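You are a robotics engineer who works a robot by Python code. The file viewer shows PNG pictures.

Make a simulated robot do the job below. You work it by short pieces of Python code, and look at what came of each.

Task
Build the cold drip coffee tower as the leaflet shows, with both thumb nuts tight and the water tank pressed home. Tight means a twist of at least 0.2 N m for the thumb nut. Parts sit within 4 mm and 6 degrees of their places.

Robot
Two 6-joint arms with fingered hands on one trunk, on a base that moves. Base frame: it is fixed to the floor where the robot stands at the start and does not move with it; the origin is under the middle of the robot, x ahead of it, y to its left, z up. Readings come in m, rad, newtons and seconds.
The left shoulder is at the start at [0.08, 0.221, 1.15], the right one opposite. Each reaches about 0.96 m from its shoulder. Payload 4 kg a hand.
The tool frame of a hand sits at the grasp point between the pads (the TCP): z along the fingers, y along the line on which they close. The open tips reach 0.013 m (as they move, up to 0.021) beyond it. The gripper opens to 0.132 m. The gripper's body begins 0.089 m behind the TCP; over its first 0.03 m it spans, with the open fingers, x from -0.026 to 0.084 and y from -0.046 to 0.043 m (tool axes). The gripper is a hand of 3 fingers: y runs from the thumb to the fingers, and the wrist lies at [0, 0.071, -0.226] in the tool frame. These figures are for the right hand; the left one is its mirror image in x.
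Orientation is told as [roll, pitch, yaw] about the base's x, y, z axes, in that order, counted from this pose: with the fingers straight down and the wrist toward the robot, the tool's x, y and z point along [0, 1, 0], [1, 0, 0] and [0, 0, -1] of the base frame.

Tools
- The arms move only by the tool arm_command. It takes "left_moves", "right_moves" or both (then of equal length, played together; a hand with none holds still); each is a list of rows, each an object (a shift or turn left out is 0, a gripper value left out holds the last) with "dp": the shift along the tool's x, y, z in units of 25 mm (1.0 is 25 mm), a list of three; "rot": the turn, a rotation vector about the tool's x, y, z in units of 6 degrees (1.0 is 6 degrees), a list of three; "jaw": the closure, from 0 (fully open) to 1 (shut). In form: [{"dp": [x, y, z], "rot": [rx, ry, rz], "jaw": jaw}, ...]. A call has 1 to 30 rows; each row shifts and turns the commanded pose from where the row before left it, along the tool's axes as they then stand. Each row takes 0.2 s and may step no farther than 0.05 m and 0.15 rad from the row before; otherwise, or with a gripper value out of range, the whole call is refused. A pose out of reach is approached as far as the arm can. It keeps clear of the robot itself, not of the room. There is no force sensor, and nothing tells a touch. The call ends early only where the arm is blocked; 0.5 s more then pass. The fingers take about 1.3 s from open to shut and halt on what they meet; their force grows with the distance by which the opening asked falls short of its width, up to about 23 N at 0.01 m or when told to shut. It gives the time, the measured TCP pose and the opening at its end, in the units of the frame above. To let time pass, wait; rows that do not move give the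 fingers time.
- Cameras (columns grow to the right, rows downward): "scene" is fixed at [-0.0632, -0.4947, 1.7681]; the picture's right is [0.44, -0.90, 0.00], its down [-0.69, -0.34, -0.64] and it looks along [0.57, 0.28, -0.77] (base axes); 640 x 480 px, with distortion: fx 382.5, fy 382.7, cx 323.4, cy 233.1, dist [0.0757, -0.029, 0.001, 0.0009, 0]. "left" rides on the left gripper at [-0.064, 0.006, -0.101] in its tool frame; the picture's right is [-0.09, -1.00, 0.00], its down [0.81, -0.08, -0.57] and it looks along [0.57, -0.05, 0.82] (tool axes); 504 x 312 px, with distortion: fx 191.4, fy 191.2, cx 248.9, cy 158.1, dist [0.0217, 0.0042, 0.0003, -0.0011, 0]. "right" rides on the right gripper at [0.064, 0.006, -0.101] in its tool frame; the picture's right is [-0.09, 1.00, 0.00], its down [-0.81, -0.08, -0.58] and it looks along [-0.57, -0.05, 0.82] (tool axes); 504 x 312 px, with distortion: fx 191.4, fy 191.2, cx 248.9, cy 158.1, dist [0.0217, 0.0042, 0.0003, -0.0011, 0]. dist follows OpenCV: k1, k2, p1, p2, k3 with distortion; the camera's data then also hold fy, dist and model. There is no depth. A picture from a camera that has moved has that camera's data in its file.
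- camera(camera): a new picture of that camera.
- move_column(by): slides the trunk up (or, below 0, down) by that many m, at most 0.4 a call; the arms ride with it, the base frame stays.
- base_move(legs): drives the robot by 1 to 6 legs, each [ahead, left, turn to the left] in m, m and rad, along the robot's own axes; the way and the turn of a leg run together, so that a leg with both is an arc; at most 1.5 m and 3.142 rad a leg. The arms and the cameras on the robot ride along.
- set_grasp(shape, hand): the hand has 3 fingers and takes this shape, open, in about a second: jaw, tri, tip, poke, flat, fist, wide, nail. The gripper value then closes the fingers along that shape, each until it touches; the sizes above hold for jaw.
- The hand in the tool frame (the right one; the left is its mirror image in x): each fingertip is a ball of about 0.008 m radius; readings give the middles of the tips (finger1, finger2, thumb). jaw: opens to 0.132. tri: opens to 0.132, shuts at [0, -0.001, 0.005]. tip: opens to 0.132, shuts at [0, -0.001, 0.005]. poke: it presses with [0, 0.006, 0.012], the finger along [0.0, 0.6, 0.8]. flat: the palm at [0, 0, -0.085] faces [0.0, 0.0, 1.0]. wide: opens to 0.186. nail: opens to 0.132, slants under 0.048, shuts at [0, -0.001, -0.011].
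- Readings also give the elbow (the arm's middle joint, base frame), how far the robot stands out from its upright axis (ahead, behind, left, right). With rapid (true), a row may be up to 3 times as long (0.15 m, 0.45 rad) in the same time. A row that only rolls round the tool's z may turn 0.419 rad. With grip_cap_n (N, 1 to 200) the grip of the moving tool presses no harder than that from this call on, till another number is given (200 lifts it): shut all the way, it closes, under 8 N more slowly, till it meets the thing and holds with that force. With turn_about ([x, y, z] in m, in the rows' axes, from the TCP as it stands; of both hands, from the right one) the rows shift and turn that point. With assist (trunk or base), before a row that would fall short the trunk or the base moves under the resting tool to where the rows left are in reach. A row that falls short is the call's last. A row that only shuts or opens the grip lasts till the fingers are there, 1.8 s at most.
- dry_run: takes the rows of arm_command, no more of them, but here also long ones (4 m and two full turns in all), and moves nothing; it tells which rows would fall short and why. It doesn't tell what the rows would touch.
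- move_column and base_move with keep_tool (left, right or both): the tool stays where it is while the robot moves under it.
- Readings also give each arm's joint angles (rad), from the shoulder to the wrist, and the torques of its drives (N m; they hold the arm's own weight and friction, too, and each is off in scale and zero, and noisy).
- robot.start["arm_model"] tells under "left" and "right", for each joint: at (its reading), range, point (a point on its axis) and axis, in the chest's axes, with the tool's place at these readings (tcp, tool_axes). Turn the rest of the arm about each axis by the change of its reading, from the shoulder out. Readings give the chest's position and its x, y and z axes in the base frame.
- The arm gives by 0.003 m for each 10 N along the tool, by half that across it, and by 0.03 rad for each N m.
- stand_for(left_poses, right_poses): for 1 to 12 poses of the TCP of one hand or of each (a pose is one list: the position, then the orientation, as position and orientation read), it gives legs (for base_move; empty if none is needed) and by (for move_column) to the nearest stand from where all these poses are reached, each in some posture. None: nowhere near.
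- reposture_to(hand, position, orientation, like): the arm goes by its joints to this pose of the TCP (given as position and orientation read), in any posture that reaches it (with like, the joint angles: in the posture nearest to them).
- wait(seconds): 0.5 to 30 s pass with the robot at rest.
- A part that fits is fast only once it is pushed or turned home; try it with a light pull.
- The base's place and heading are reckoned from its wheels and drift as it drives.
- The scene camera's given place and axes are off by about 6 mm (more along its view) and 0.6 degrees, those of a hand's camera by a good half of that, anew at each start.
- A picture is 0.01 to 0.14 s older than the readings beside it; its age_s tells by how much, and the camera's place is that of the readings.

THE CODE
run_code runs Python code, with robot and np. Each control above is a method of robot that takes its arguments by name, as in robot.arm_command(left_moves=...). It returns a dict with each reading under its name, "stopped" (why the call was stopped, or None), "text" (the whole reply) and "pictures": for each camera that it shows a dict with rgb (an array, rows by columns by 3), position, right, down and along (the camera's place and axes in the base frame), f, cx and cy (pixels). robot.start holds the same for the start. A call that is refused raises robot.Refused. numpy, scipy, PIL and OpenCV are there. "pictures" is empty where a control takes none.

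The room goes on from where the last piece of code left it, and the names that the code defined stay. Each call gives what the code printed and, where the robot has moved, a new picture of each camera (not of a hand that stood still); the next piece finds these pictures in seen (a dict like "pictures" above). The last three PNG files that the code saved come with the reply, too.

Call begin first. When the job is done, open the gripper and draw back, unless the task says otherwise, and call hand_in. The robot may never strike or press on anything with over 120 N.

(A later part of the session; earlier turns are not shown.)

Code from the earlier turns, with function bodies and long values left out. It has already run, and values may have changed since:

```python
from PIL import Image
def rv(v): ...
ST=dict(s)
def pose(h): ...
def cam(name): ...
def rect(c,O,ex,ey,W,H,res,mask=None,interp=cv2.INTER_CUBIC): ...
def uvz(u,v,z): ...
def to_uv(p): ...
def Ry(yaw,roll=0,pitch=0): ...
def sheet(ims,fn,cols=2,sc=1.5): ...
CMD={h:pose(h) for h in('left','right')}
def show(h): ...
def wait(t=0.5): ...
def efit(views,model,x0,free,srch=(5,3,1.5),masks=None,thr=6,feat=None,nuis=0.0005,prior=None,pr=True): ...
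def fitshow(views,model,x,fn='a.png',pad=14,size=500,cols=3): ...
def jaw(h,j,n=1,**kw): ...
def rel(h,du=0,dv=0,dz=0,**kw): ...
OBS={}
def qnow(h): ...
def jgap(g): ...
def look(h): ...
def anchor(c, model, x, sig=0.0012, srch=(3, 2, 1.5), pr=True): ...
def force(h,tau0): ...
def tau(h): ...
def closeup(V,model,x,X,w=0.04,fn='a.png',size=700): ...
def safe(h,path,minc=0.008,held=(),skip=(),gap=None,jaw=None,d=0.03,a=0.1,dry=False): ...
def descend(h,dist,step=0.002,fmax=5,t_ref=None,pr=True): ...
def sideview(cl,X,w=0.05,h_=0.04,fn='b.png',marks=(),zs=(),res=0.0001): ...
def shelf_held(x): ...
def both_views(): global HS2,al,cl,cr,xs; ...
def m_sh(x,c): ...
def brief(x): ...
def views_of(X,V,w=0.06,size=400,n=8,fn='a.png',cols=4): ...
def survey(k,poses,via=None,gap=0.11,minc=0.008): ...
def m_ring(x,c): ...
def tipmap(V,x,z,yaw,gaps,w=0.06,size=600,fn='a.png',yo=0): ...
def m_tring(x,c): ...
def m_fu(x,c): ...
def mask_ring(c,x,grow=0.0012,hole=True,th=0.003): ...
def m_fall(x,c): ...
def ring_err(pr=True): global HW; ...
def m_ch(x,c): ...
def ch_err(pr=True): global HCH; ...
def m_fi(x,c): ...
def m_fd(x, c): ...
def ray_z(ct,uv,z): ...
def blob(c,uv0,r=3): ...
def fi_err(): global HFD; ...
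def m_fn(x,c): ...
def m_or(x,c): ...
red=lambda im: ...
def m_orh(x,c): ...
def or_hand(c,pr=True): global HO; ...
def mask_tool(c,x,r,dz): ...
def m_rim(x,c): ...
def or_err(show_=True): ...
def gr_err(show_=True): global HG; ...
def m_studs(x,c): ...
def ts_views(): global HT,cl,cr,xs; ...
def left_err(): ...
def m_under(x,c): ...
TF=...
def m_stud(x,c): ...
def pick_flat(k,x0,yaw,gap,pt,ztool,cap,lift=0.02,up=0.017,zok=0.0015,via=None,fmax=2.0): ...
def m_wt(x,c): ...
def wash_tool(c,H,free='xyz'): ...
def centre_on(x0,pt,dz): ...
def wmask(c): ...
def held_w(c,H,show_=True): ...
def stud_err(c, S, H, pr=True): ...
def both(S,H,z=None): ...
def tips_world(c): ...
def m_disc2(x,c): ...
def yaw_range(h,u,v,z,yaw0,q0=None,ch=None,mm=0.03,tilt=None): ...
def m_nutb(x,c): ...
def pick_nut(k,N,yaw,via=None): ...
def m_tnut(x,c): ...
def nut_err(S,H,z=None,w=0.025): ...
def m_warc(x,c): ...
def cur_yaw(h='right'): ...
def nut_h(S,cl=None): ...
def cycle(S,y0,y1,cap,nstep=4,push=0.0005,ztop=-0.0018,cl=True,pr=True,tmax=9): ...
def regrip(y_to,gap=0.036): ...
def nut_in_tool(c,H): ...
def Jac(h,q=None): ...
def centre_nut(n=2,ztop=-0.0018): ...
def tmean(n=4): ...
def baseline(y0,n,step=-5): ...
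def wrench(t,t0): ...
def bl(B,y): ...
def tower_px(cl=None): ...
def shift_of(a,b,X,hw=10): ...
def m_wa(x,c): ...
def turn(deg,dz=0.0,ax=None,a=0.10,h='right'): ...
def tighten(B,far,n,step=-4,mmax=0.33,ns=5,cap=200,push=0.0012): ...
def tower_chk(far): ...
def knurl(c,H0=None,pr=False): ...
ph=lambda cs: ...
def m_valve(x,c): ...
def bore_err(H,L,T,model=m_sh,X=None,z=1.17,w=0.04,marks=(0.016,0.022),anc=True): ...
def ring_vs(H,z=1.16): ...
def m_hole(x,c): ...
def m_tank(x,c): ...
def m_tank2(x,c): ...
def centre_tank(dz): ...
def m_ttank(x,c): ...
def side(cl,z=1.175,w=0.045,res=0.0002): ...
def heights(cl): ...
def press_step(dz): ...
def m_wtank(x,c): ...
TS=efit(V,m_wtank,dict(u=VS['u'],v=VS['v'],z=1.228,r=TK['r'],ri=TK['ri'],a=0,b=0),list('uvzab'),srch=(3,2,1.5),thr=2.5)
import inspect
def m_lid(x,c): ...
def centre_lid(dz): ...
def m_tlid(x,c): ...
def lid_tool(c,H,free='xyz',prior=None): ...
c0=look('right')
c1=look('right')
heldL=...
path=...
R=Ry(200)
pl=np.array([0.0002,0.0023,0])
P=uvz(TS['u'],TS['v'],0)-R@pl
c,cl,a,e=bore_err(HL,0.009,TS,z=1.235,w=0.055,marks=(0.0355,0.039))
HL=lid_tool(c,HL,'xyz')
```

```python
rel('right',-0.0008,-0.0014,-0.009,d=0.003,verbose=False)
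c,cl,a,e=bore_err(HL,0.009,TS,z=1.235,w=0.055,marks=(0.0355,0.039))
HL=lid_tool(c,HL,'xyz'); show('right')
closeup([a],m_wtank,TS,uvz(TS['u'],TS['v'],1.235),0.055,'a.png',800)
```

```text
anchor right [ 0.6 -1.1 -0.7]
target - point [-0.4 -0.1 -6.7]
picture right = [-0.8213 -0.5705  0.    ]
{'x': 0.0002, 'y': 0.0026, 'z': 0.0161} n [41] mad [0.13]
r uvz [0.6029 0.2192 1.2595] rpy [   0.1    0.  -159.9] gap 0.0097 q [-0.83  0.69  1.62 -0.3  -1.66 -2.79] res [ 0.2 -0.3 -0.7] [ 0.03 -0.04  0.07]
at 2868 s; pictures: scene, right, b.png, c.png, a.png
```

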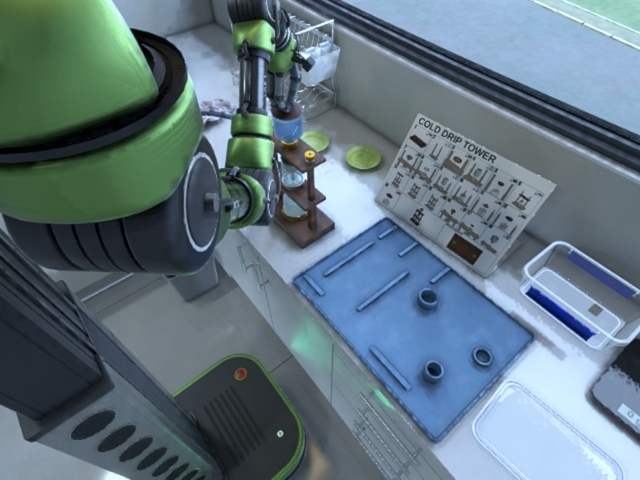

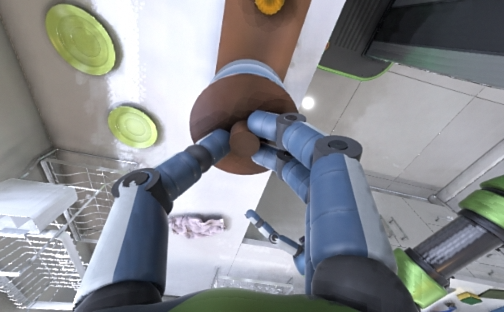

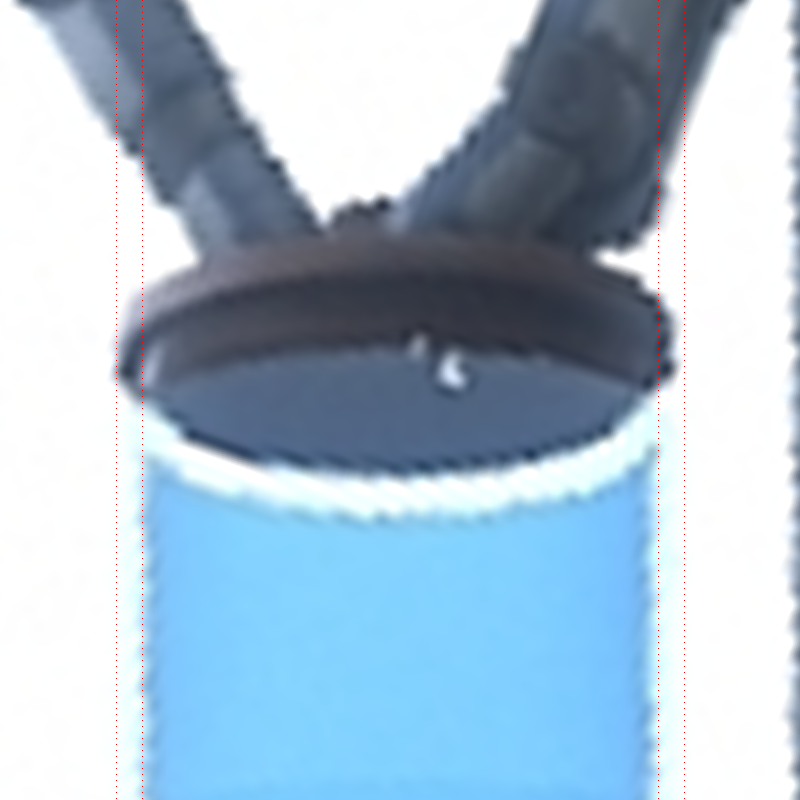

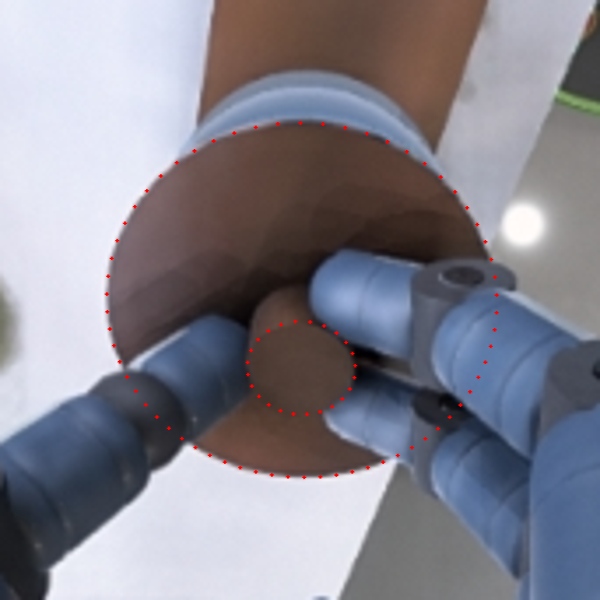

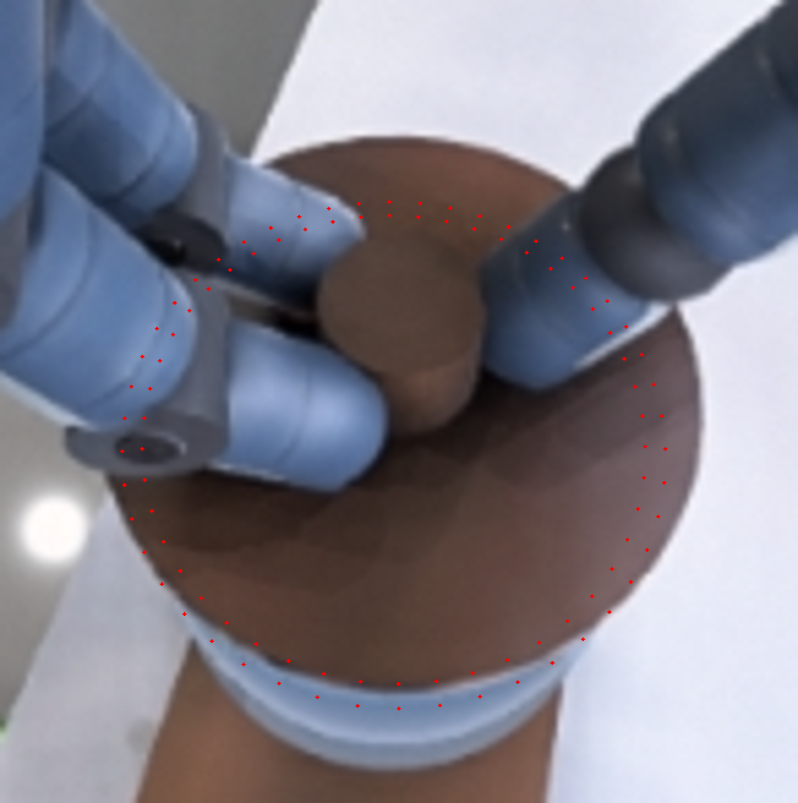

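```python
rel('right',-0.0004,-0.0001,-0.002,d=0.002,verbose=False); wait(0.6); t0=tau('right')
ok=descend('right',0.010,step=0.002,fmax=3.5,t_ref=t0)
c,cl,a,e=bore_err(HL,0.009,TS,z=1.235,w=0.055,marks=(0.0355,0.039))
H2=lid_tool(c,HL,'xyz'); show('right')
```

```text
down 2.0 z 1.2539 F [ 0.2  0.1 -0.6] res [ 0.3  0.7 -2.3]
down 4.0 z 1.2543 F [ 0.3  0.3 -1.1] res [ 2.  -0.5  0.1]
down 6.0 z 1.2503 F [ 0.2  0.  -1. ] res [ 1.  -0.8 -1.9]
down 8.0 z 1.2494 F [-0.2 -0.5 -2.5] res [ 0.   0.1 -0.8]
down 10.0 z 1.2491 F [ 0.6  0.4 -7.2] res [0.4 0.4 0.9]
anchor right [-0.2 -1.1 -0.6]
target - point [0.4 0.4 3.3]
picture right = [-0.8208 -0.5713  0.    ]
{'x': 0.0002, 'y': 0.0029, 'z': 0.0153} n [42] mad [0.13]
r uvz [0.6027 0.2198 1.2491] rpy [  -0.1   -0.1 -160. ] gap 0.0114 q [-0.83  0.67  1.61 -0.3  -1.64 -2.79] res [0.4 0.4 0.9] [ 0.11  0.05 -0.05]
at 2877 s; pictures: scene, right, b.png, c.png
```

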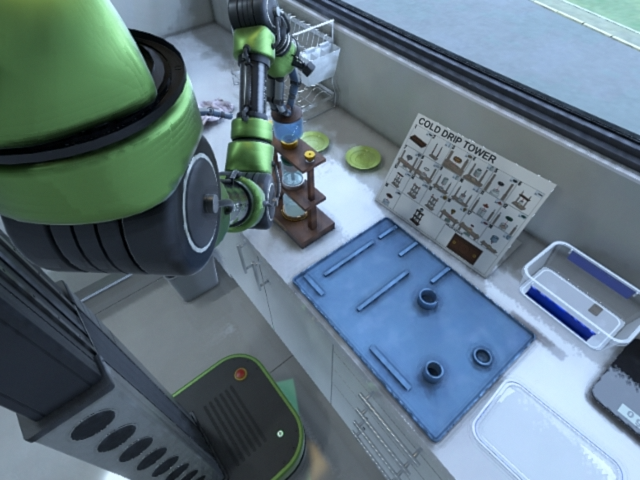

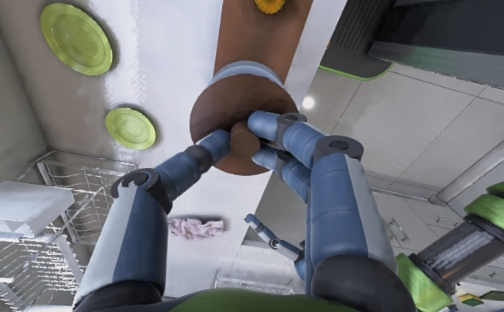

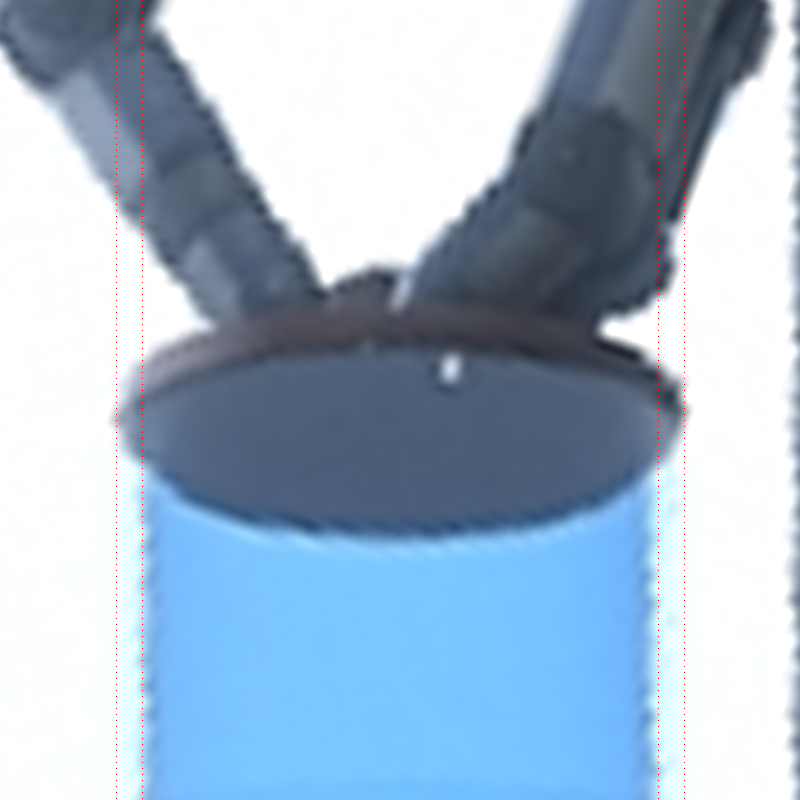

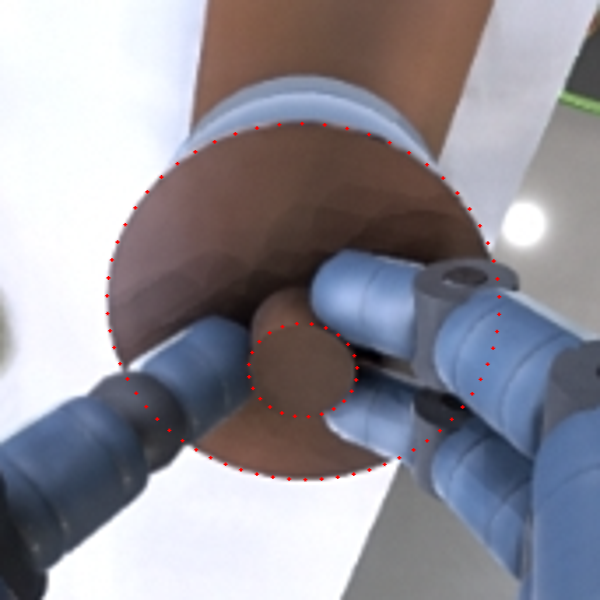

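```python
rel('right',0,0,0.0015,d=0.002,verbose=False); wait(0.5); print(force('right',t0))
jaw('right',jgap(0.034),3); wait(0.5); print(force('right',t0))
rel('right',0,0,0.03,d=0.006,verbose=False); wait(0.5)
jaw('right',jgap(0.10),3); wait(0.5)
c=look('right'); cl=look('left'); a=anchor(c,m_sh,TF)
LS=efit([a],m_lid,dict(u=TS['u'],v=TS['v'],z=1.2332,r=0.039,zk=1.2493,rk=0.0099),['u','v','z','zk'],thr=4,srch=(3,2,1.5))
fitshow([a],m_lid,LS,'a.png',size=600,pad=30)
sideview(cl,uvz(TS['u'],TS['v'],1.2),0.07,0.07,'b.png',marks=(0.039,),res=0.07/400);
```

```text
[ 0.6  0.1 -3.9]
gap 0.0353 [[0.0125, 0.0248, 0.005], [-0.0126, 0.0257, 0.0049], [0.001, -0.0262, 0.0036]]
[ 1.1 -0.5 -4.4]
gap 0.0996 [[0.0116, 0.0575, 0.0052], [-0.0124, 0.058, 0.0053], [0.0001, -0.0582, 0.0039]]
anchor right [ 0.8  0.1 -0.4]
{'u': 0.6006, 'v': 0.2187, 'z': 1.2348, 'zk': 1.2515} n [80] mad [0.13]
picture right = [-0.8213 -0.5705  0.    ]
at 2885 s; pictures: scene, right, a.png, b.png
```

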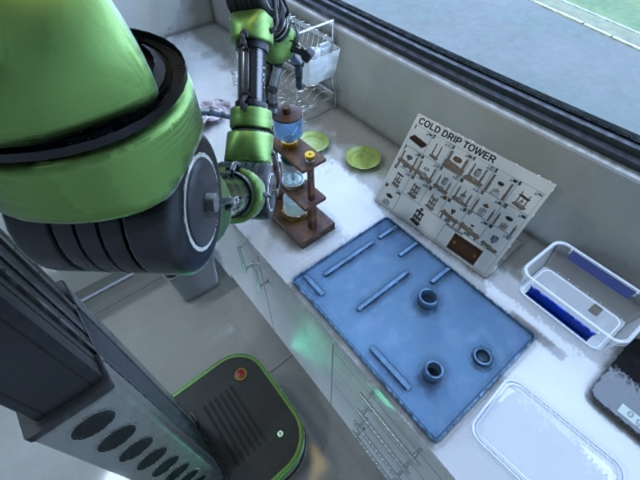

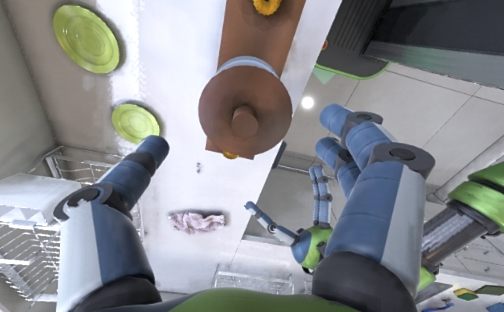

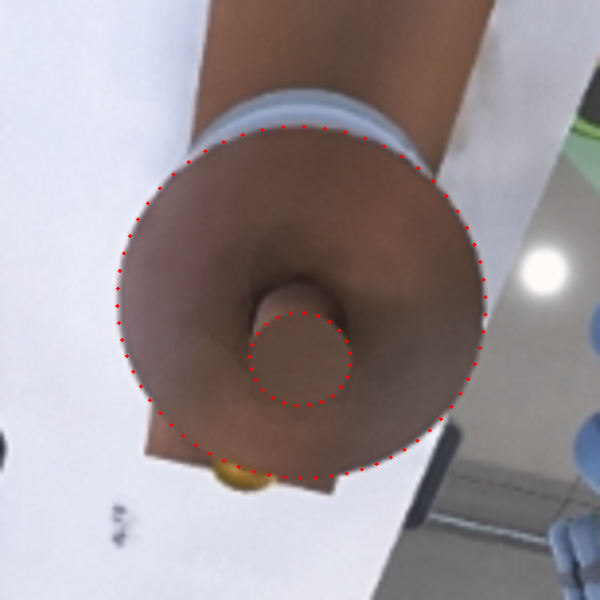

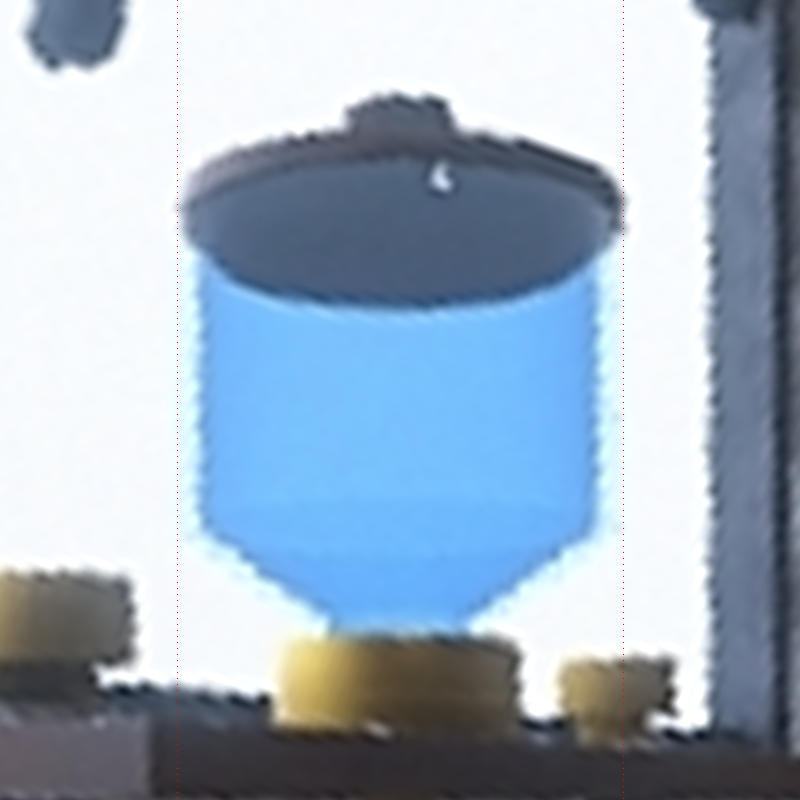

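```python
OBS['wlid']=('cyl',uvz(0.6011,0.22,0),0.0395,1.228,1.235); OBS['wknob']=('cyl',uvz(0.6011,0.22,0),0.0105,1.228,1.2515)
safe('right',[(uvz(0.603,0.219,1.285),Ry(200)),(uvz(0.53,0.17,1.28),Ry(196)),(uvz(0.535,0.02,1.235),Ry(185)),(uvz(0.57,-0.17,1.13),Ry(165))],gap=0.10); wait(0.6)
cl=look('left'); print(to_uv(cl['position']), to_uv(cl['along']))
im=sideview(cl,uvz(0.602,0.22,1.055),0.15,0.215,'a.png',res=0.0004)
Image.fromarray(cl['rgb']).resize((1008,624),Image.BICUBIC).save('b.png')
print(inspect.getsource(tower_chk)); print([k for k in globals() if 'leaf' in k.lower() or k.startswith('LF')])
```

```text
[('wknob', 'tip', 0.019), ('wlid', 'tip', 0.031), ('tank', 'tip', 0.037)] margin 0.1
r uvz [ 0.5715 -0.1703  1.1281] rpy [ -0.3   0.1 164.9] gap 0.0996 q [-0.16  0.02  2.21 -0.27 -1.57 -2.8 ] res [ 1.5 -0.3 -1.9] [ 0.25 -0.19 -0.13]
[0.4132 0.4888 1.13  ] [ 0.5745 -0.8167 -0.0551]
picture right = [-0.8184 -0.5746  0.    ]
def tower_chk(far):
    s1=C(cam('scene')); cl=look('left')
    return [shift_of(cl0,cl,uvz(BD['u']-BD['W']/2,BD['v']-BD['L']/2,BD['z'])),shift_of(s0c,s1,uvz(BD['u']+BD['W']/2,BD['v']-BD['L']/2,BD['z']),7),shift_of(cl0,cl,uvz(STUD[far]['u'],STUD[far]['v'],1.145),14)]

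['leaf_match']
at 2890 s; pictures: scene, right, a.png, b.png
```

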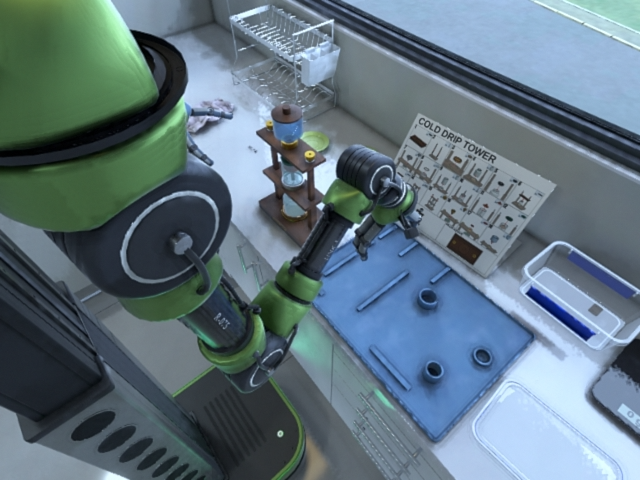

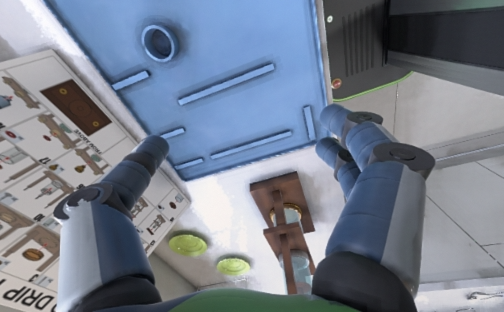

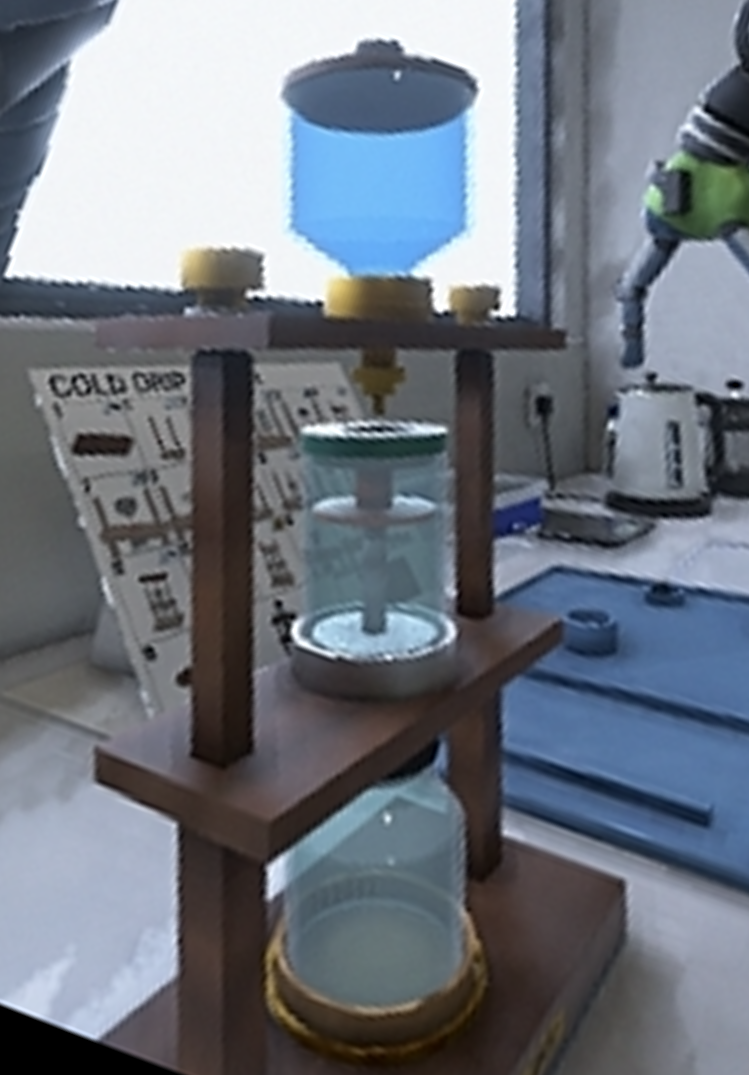

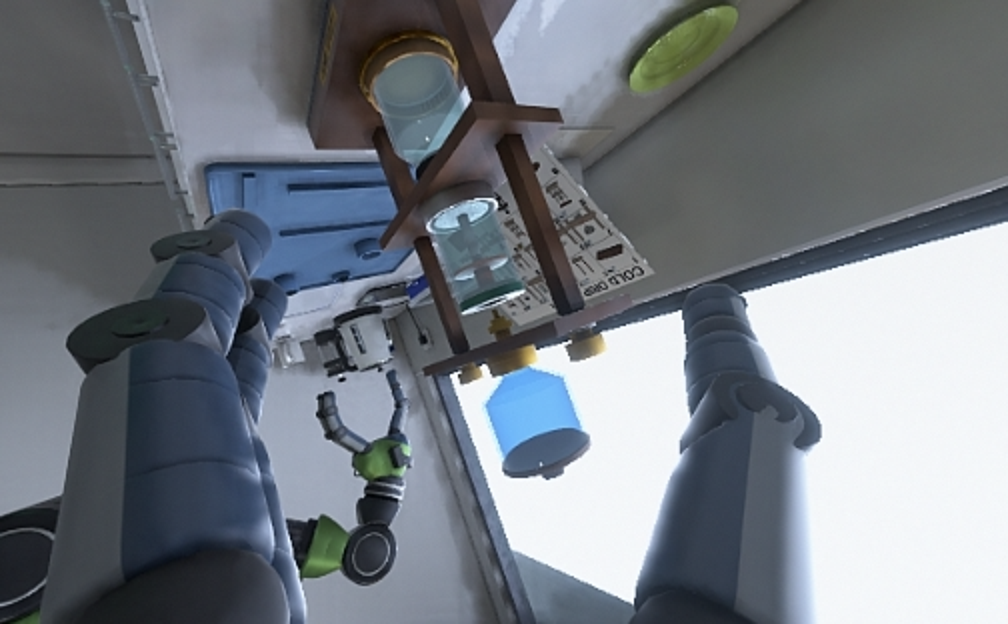

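```python
_,cL,RLf,hs=OBS['leaflet']; n=RLf[:,2]; nh=to_uv(-n); ang=np.degrees(np.arctan2(nh[1],nh[0])); print(ang,to_uv(cL))
R=Ry(90+ang)@rv([0,-0.44,0])
LV=[]
for i,(dx,dy) in enumerate([(-0.09,0.0),(0.0,-0.03),(0.10,-0.03)]):
    pc=cL+RLf[:,0]*dx+RLf[:,1]*dy+n*0.21; p=pc-R@np.array([0.064,0.006,-0.101])
    print(to_uv(p))
    safe('right',([(uvz(0.6,-0.2,1.10),Ry(130))] if i==0 else [])+[(p,R)],gap=0.132,jaw=0,minc=0.03); wait(0.6); LV.append(look('right'))
O=cL-RLf[:,0]*0.215+RLf[:,1]*0.155
for i,c in enumerate(LV):
    Image.fromarray(rect(c,O,RLf[:,0],-RLf[:,1],1290,930,0.001/3)[0]).save('abc'[i]+'.png')
```

```text
2.7753654245261457 [ 0.939  -0.0945  0.9874]
[ 0.8537 -0.0146  1.0274]
[('leaflet', 'tip', 0.069), ('topshelf', 'wrist', 0.092), ('nutR', 'wrist', 0.111)] margin 0.28
r uvz [ 0.8526 -0.0136  1.0249] rpy [-25.   -0.3  93. ] gap 0.1313 q [-0.42  0.88  0.49 -0.82 -1.35 -0.86] res [-1.   0.9 -2.5] [0.33 0.25 0.25]
[ 0.8436 -0.1055  1.0024]
[('leaflet', 'tip', 0.069), ('topshelf', 'wrist', 0.098), ('nutR', 'wrist', 0.118)] margin 0.53
r uvz [ 0.8423 -0.1043  1.0024] rpy [-25.2   0.   92.7] gap 0.1313 q [-0.28  0.68  0.79 -0.81 -1.34 -1.02] res [-1.3  1.2 -0. ] [-0.    0.06 -0.09]
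[ 0.849  -0.2054  1.0034]
[('leaflet', 'tip', 0.069), ('counter', 'tip', 0.135), ('topshelf', 'wrist', 0.148)] margin 0.69
r uvz [ 0.8497 -0.2057  1.0028] rpy [-25.2  -0.1  92.7] gap 0.1313 q [-0.11  0.61  0.91 -0.77 -1.25 -1.19] res [ 0.7 -0.4 -0.6] [ 0.05  0.06 -0.09]
at 2900 s; pictures: scene, right, a.png, b.png, c.png
```

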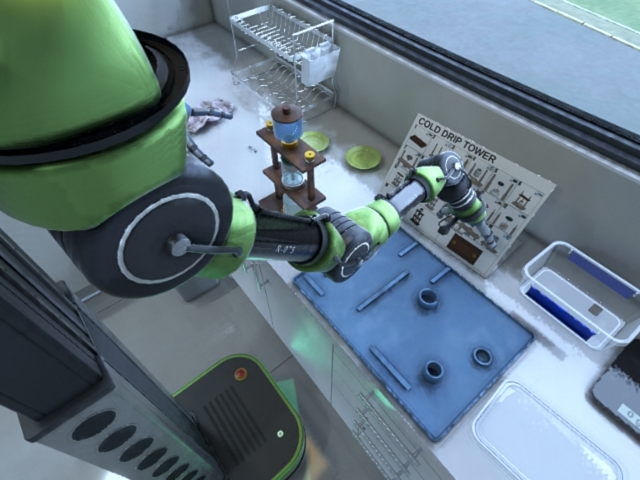

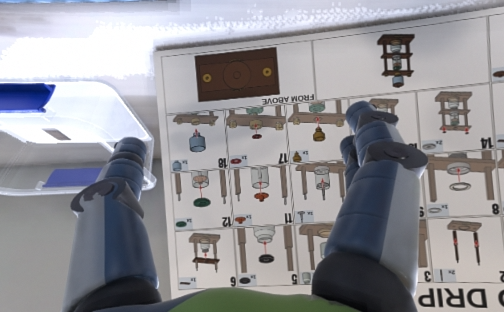

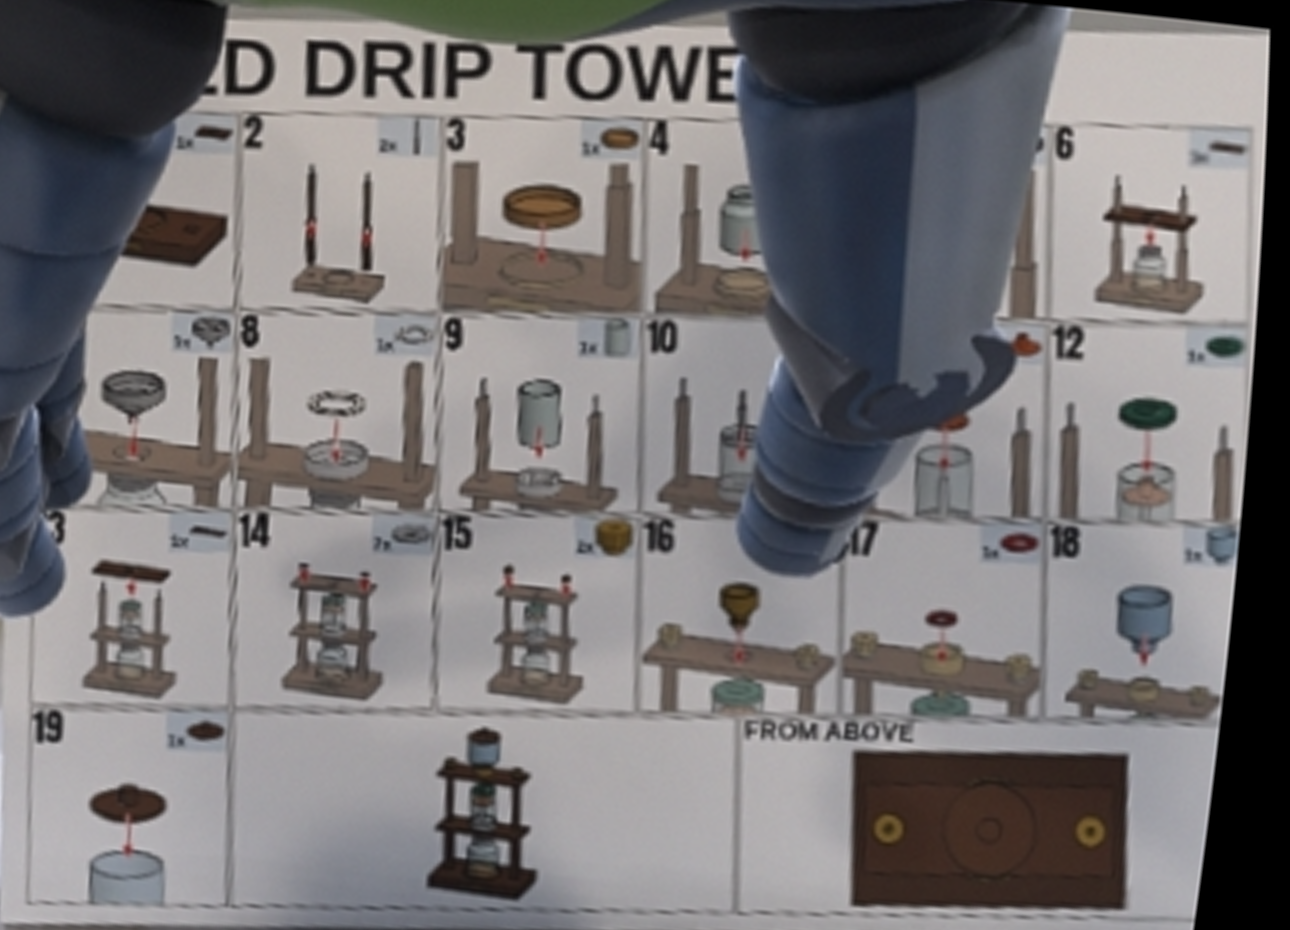

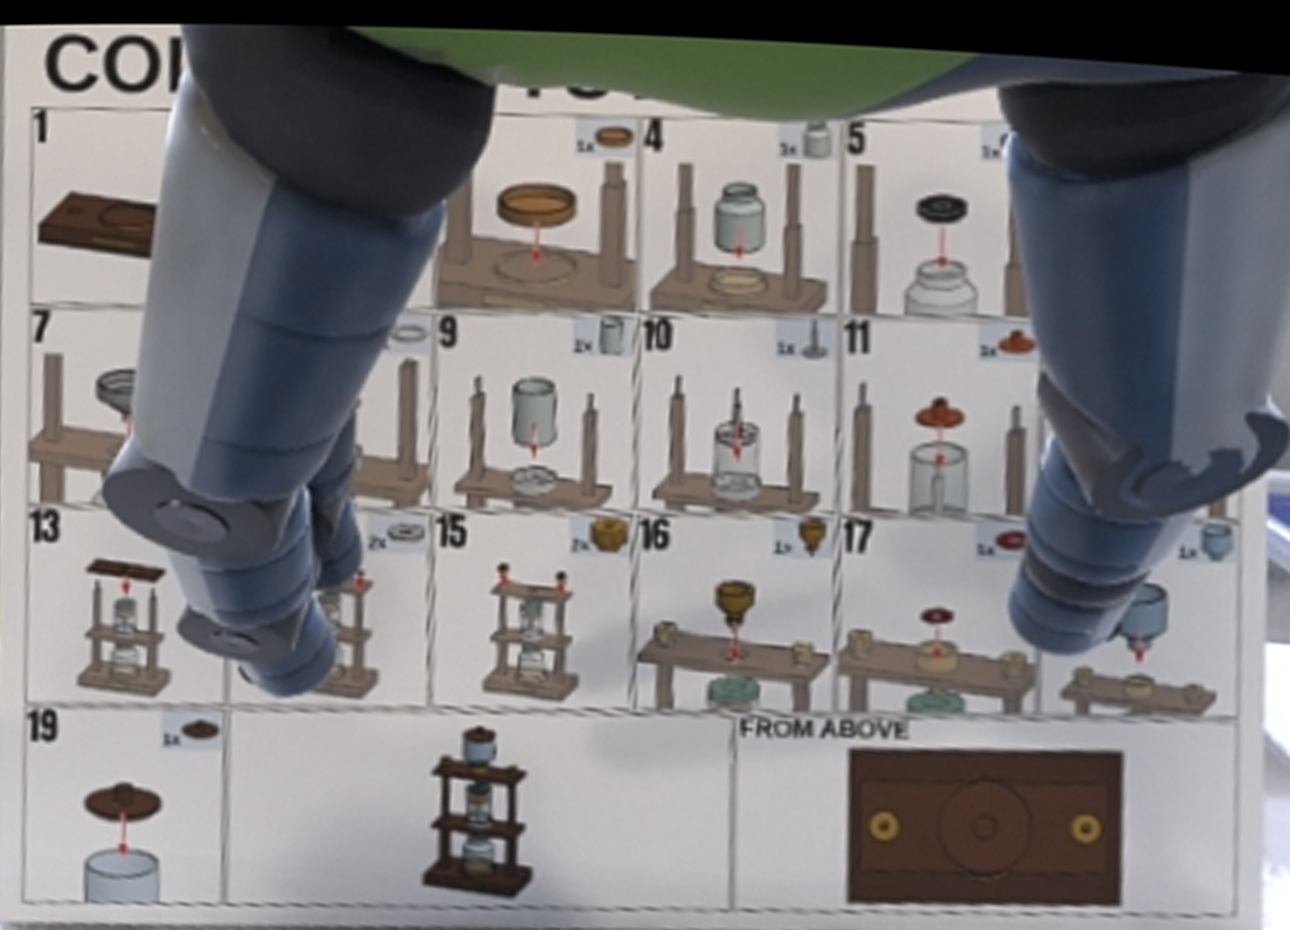

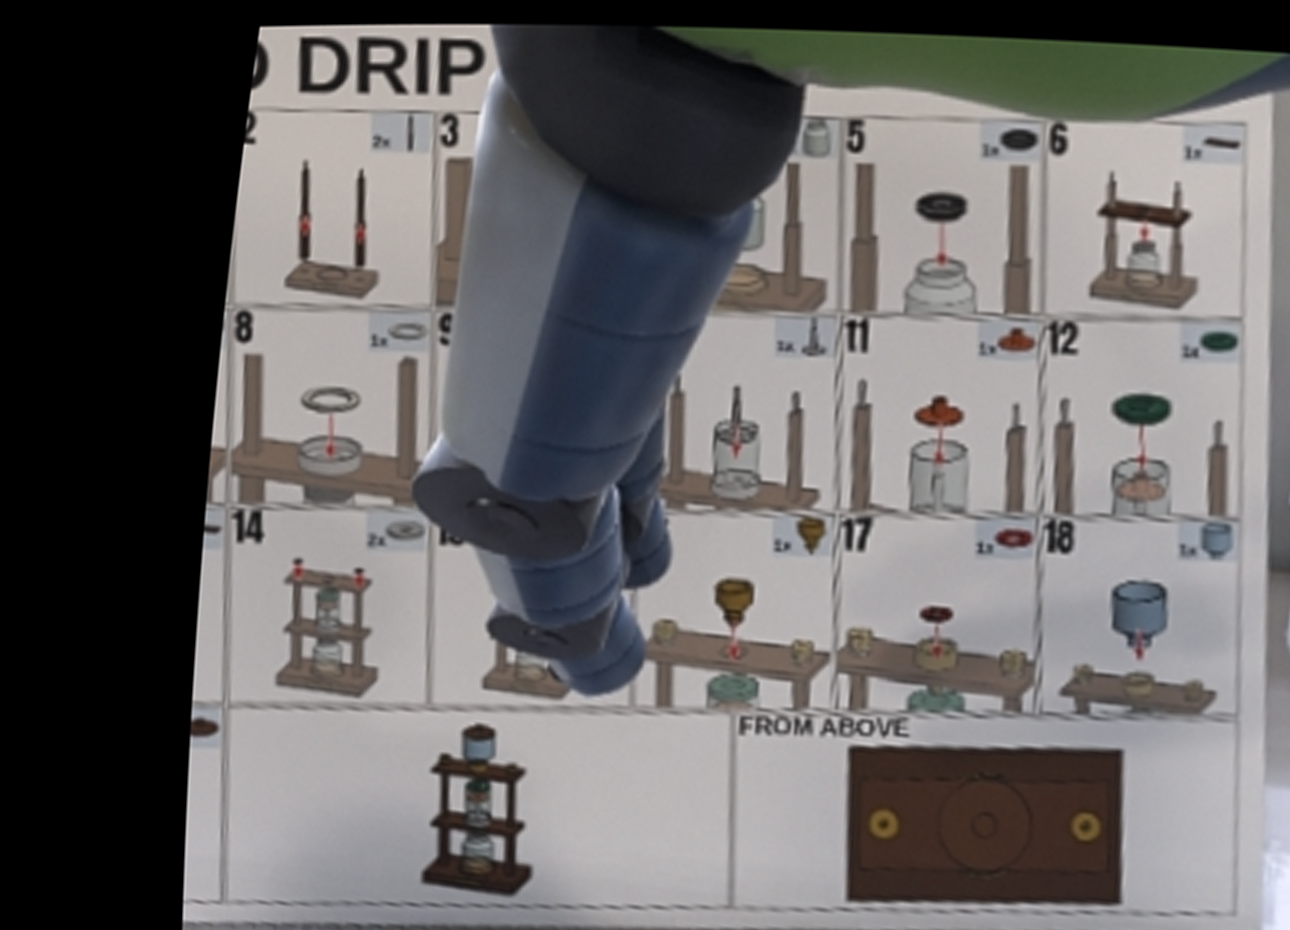

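```python
Xf=O+RLf[:,0]*0.160-RLf[:,1]*0.270
R=Ry(90+ang)@rv([0,-0.30,0])
cdir=R@np.array([-0.57,-0.05,0.82])
pc=Xf-cdir*0.165; p=pc-R@np.array([0.064,0.006,-0.101]); print(to_uv(Xf),to_uv(p))
safe('right',[(p+[0,0,0.03],R),(p,R)],gap=0.132,dry=True)
```

```text
[ 0.8786 -0.0438  0.8873] [ 0.8397 -0.0434  0.9111]
Traceback (most recent call last):
  File "code331", line 5, in <module>
    safe('right',[(p+[0,0,0.03],R),(p,R)],gap=0.132,dry=True)
    ~~~~^^^^^^^^^^^^^^^^^^^^^^^^^^^^^^^^^^^^^^^^^^^^^^^^^^^^^
  File "code65", line 15, in safe
    path=[(np.array(p,float),R) for p,R in path]; qs=lin_qs(h,path); cl=clearance(h,qs,gap,held,skip); print(cl,'margin',round(min(margin(h,q) for q in qs),2))
                                                     ~~~~~~^^^^^^^^
  File "code65", line 11, in lin_qs
    if e>1e-3: raise Exception(f'IK fail at {i}/{n} to {to_uv(p)} e={e:.4f} q={q[IDX]}')
               ^^^^^^^^^^^^^^^^^^^^^^^^^^^^^^^^^^^^^^^^^^^^^^^^^^^^^^^^^^^^^^^^^^^^^^^^^
Exception: IK fail at 5/7 to [ 0.8397 -0.0434  0.9411] e=0.0094 q=[-0.2986  0.9249  0.2111 -0.8382 -1.1634 -0.8345]
at 2900 s; pictures: none, as the robot has not moved
```

```python
R1=Ry(140)@rv([0,-0.75,0])
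path=[(uvz(0.72,-0.21,1.06),Ry(105)@rv([0,-0.3,0])),(uvz(0.56,-0.15,1.06),Ry(130)@rv([0,-0.4,0])),(uvz(0.50,0.02,0.985),R1)]
try:
    safe('right',path,gap=0.132,dry=True)
except Exception as e: print(e)
```

```text
[('leaflet', 'tip', 0.094), ('t_rim', 'tip', 0.104), ('shelf', 'tip', 0.111)] margin 0.39
at 2900 s; pictures: none, as the robot has not moved
```

```python
safe('right',path,gap=0.132,minc=0.04); wait(0.6)
c=look('right'); print(to_uv(c['position']))
sideview(c,uvz(0.602,0.22,1.0),0.16,0.17,'a.png',res=0.00035);
```

```text
[('leaflet', 'tip', 0.094), ('t_rim', 'tip', 0.104), ('shelf', 'tip', 0.111)] margin 0.39
r uvz [0.4986 0.0219 0.9834] rpy [-43.    0.1 139.8] gap 0.1313 q [-0.72 -0.38  1.95 -0.78 -0.92 -1.16] res [-1.4  1.9 -1.6] [ 0.01 -0.08 -0.16]
[ 0.4132 -0.0606  1.0182]
picture right = [ 0.8296 -0.5583  0.    ]
at 2905 s; pictures: scene, right, a.png
```

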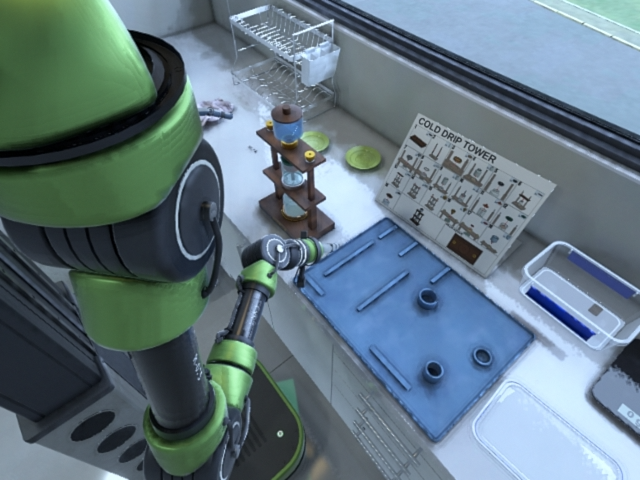

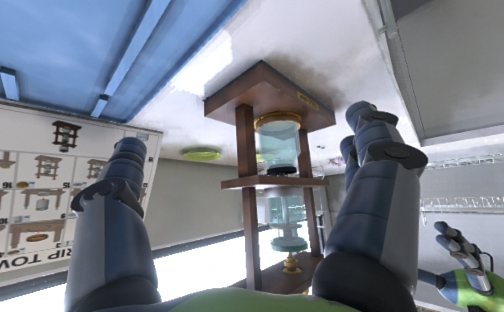

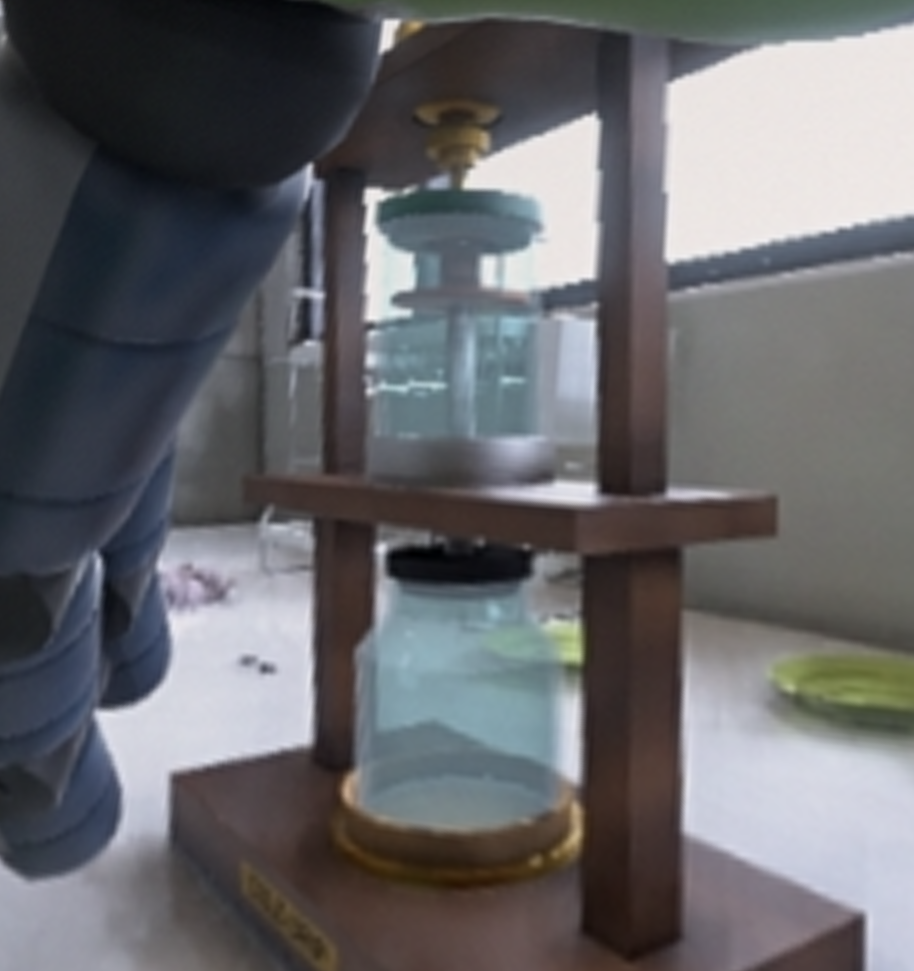

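```python
safe('right',[(uvz(0.49,-0.10,1.03),Ry(130)@rv([0,-0.5,0])),(uvz(0.48,-0.22,1.07),Ry(120)@rv([0,-0.2,0]))],gap=0.132,minc=0.04)
p,R=pose('left'); print(to_uv(p),qnow('left').round(2),to_uv(R[:,2]))
for d in [uvz(-0.04,0.08,0),uvz(-0.02,0.10,0),uvz(0,0.10,0.0),uvz(-0.05,0.05,0)]:
    try: print(to_uv(d),end=' '); safe('left',[(CMD['left'][0]+d,CMD['left'][1])],gap=0.132,dry=True)
    except Exception as e: print(e)
```

```text
[('t_rim', 'tip', 0.11), ('shelf', 'tip', 0.118), ('counter', 'tip', 0.123)] margin 0.24
r uvz [ 0.4811 -0.2187  1.071 ] rpy [-11.5  -0.2 120. ] gap 0.1313 q [-0.11 -0.33  2.33 -0.56 -1.53 -2.02] res [1.1 1.3 1. ] [ 0.18  0.04 -0.05]
[0.4799 0.3904 1.1164] [ 1.11 -0.28  0.    2.09  1.3  -1.29  2.66] [ 0.6114 -0.5324 -0.5855]
[-0.04  0.08  0.  ] [('topshelf', 'tip', 0.114), ('nutL', 'tip', 0.133), ('postu1', 'tip', 0.137)] margin 0.35
[-0.02  0.1   0.  ] [('topshelf', 'tip', 0.112), ('nutL', 'tip', 0.13), ('postu1', 'tip', 0.134)] margin 0.34
[-0.   0.1  0. ] [('topshelf', 'tip', 0.116), ('nutL', 'tip', 0.133), ('postu1', 'tip', 0.137)] margin 0.34
[-0.05  0.05  0.  ] [('topshelf', 'tip', 0.112), ('nutL', 'tip', 0.133), ('postu1', 'tip', 0.137)] margin 0.35
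at 2909 s; pictures: scene, right
```

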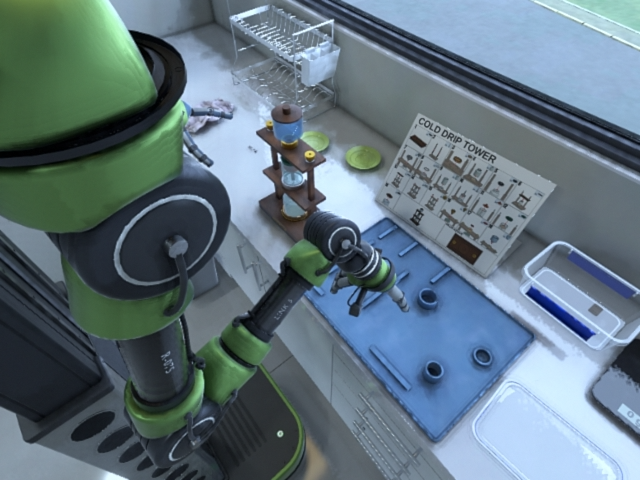

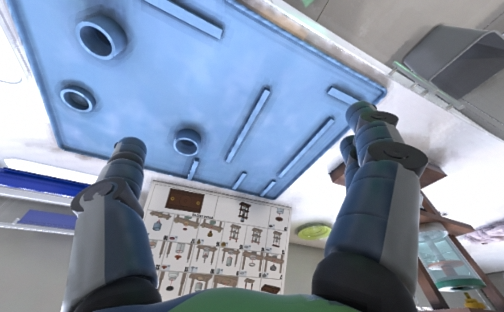

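```python
safe('left',[(CMD['left'][0]+uvz(-0.04,0.07,0),CMD['left'][1])],gap=0.132,minc=0.04)
wait(5)
s=cam('scene'); s0=robot.start['pictures']['scene']['rgb']
sheet([s0,s['rgb'] if isinstance(s,dict) else s],'a.png',2,1.4)
cl=look('left'); sideview(cl,uvz(0.602,0.22,1.055),0.15,0.215,'b.png',res=0.0005);
print(ST['left_finger_gap'],ST['right_finger_gap'])
```

```text
[('topshelf', 'tip', 0.111), ('nutL', 'tip', 0.131), ('postu1', 'tip', 0.134)] margin 0.35
l uvz [0.4389 0.4575 1.1154] rpy [  50.1   24.3 -149.9] gap 0.1317 q [ 1.32 -0.15  1.97  1.36 -1.49  2.63] res [-1.2 -3.2 -0.3] [-0.07 -0.23  0.12]
picture right = [-0.8262 -0.5634  0.    ]
0.1317 0.1313
at 2915 s; pictures: scene, left, a.png, b.png
```

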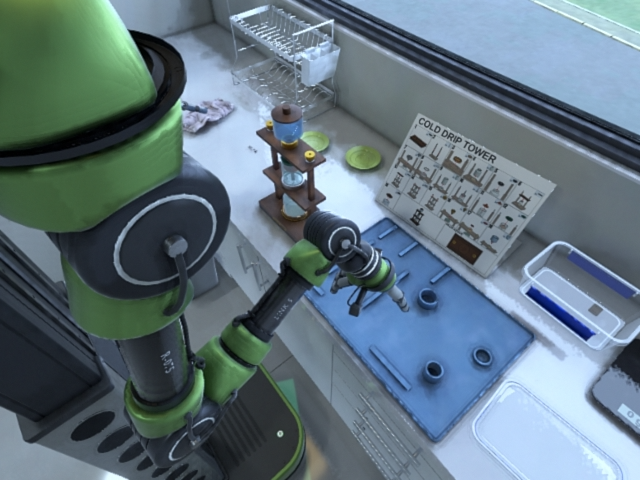

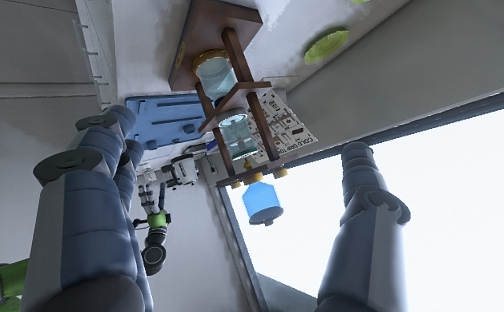

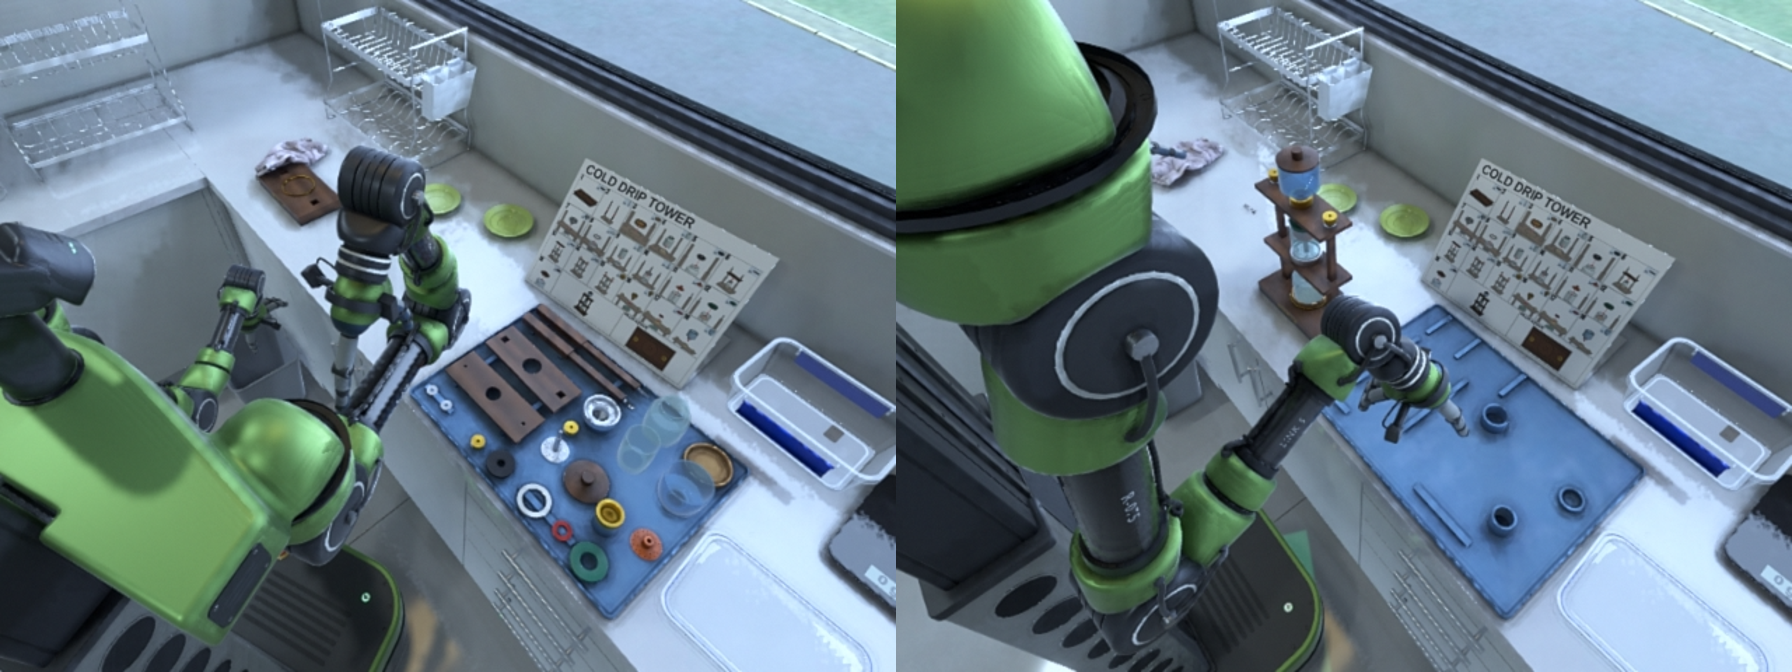

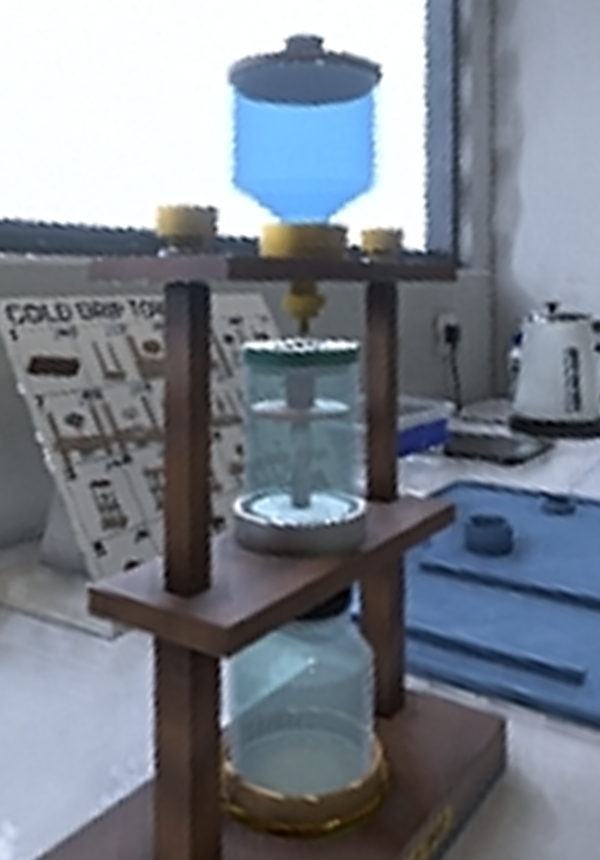

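Request:
hand_in()

```text
Handed in.
```

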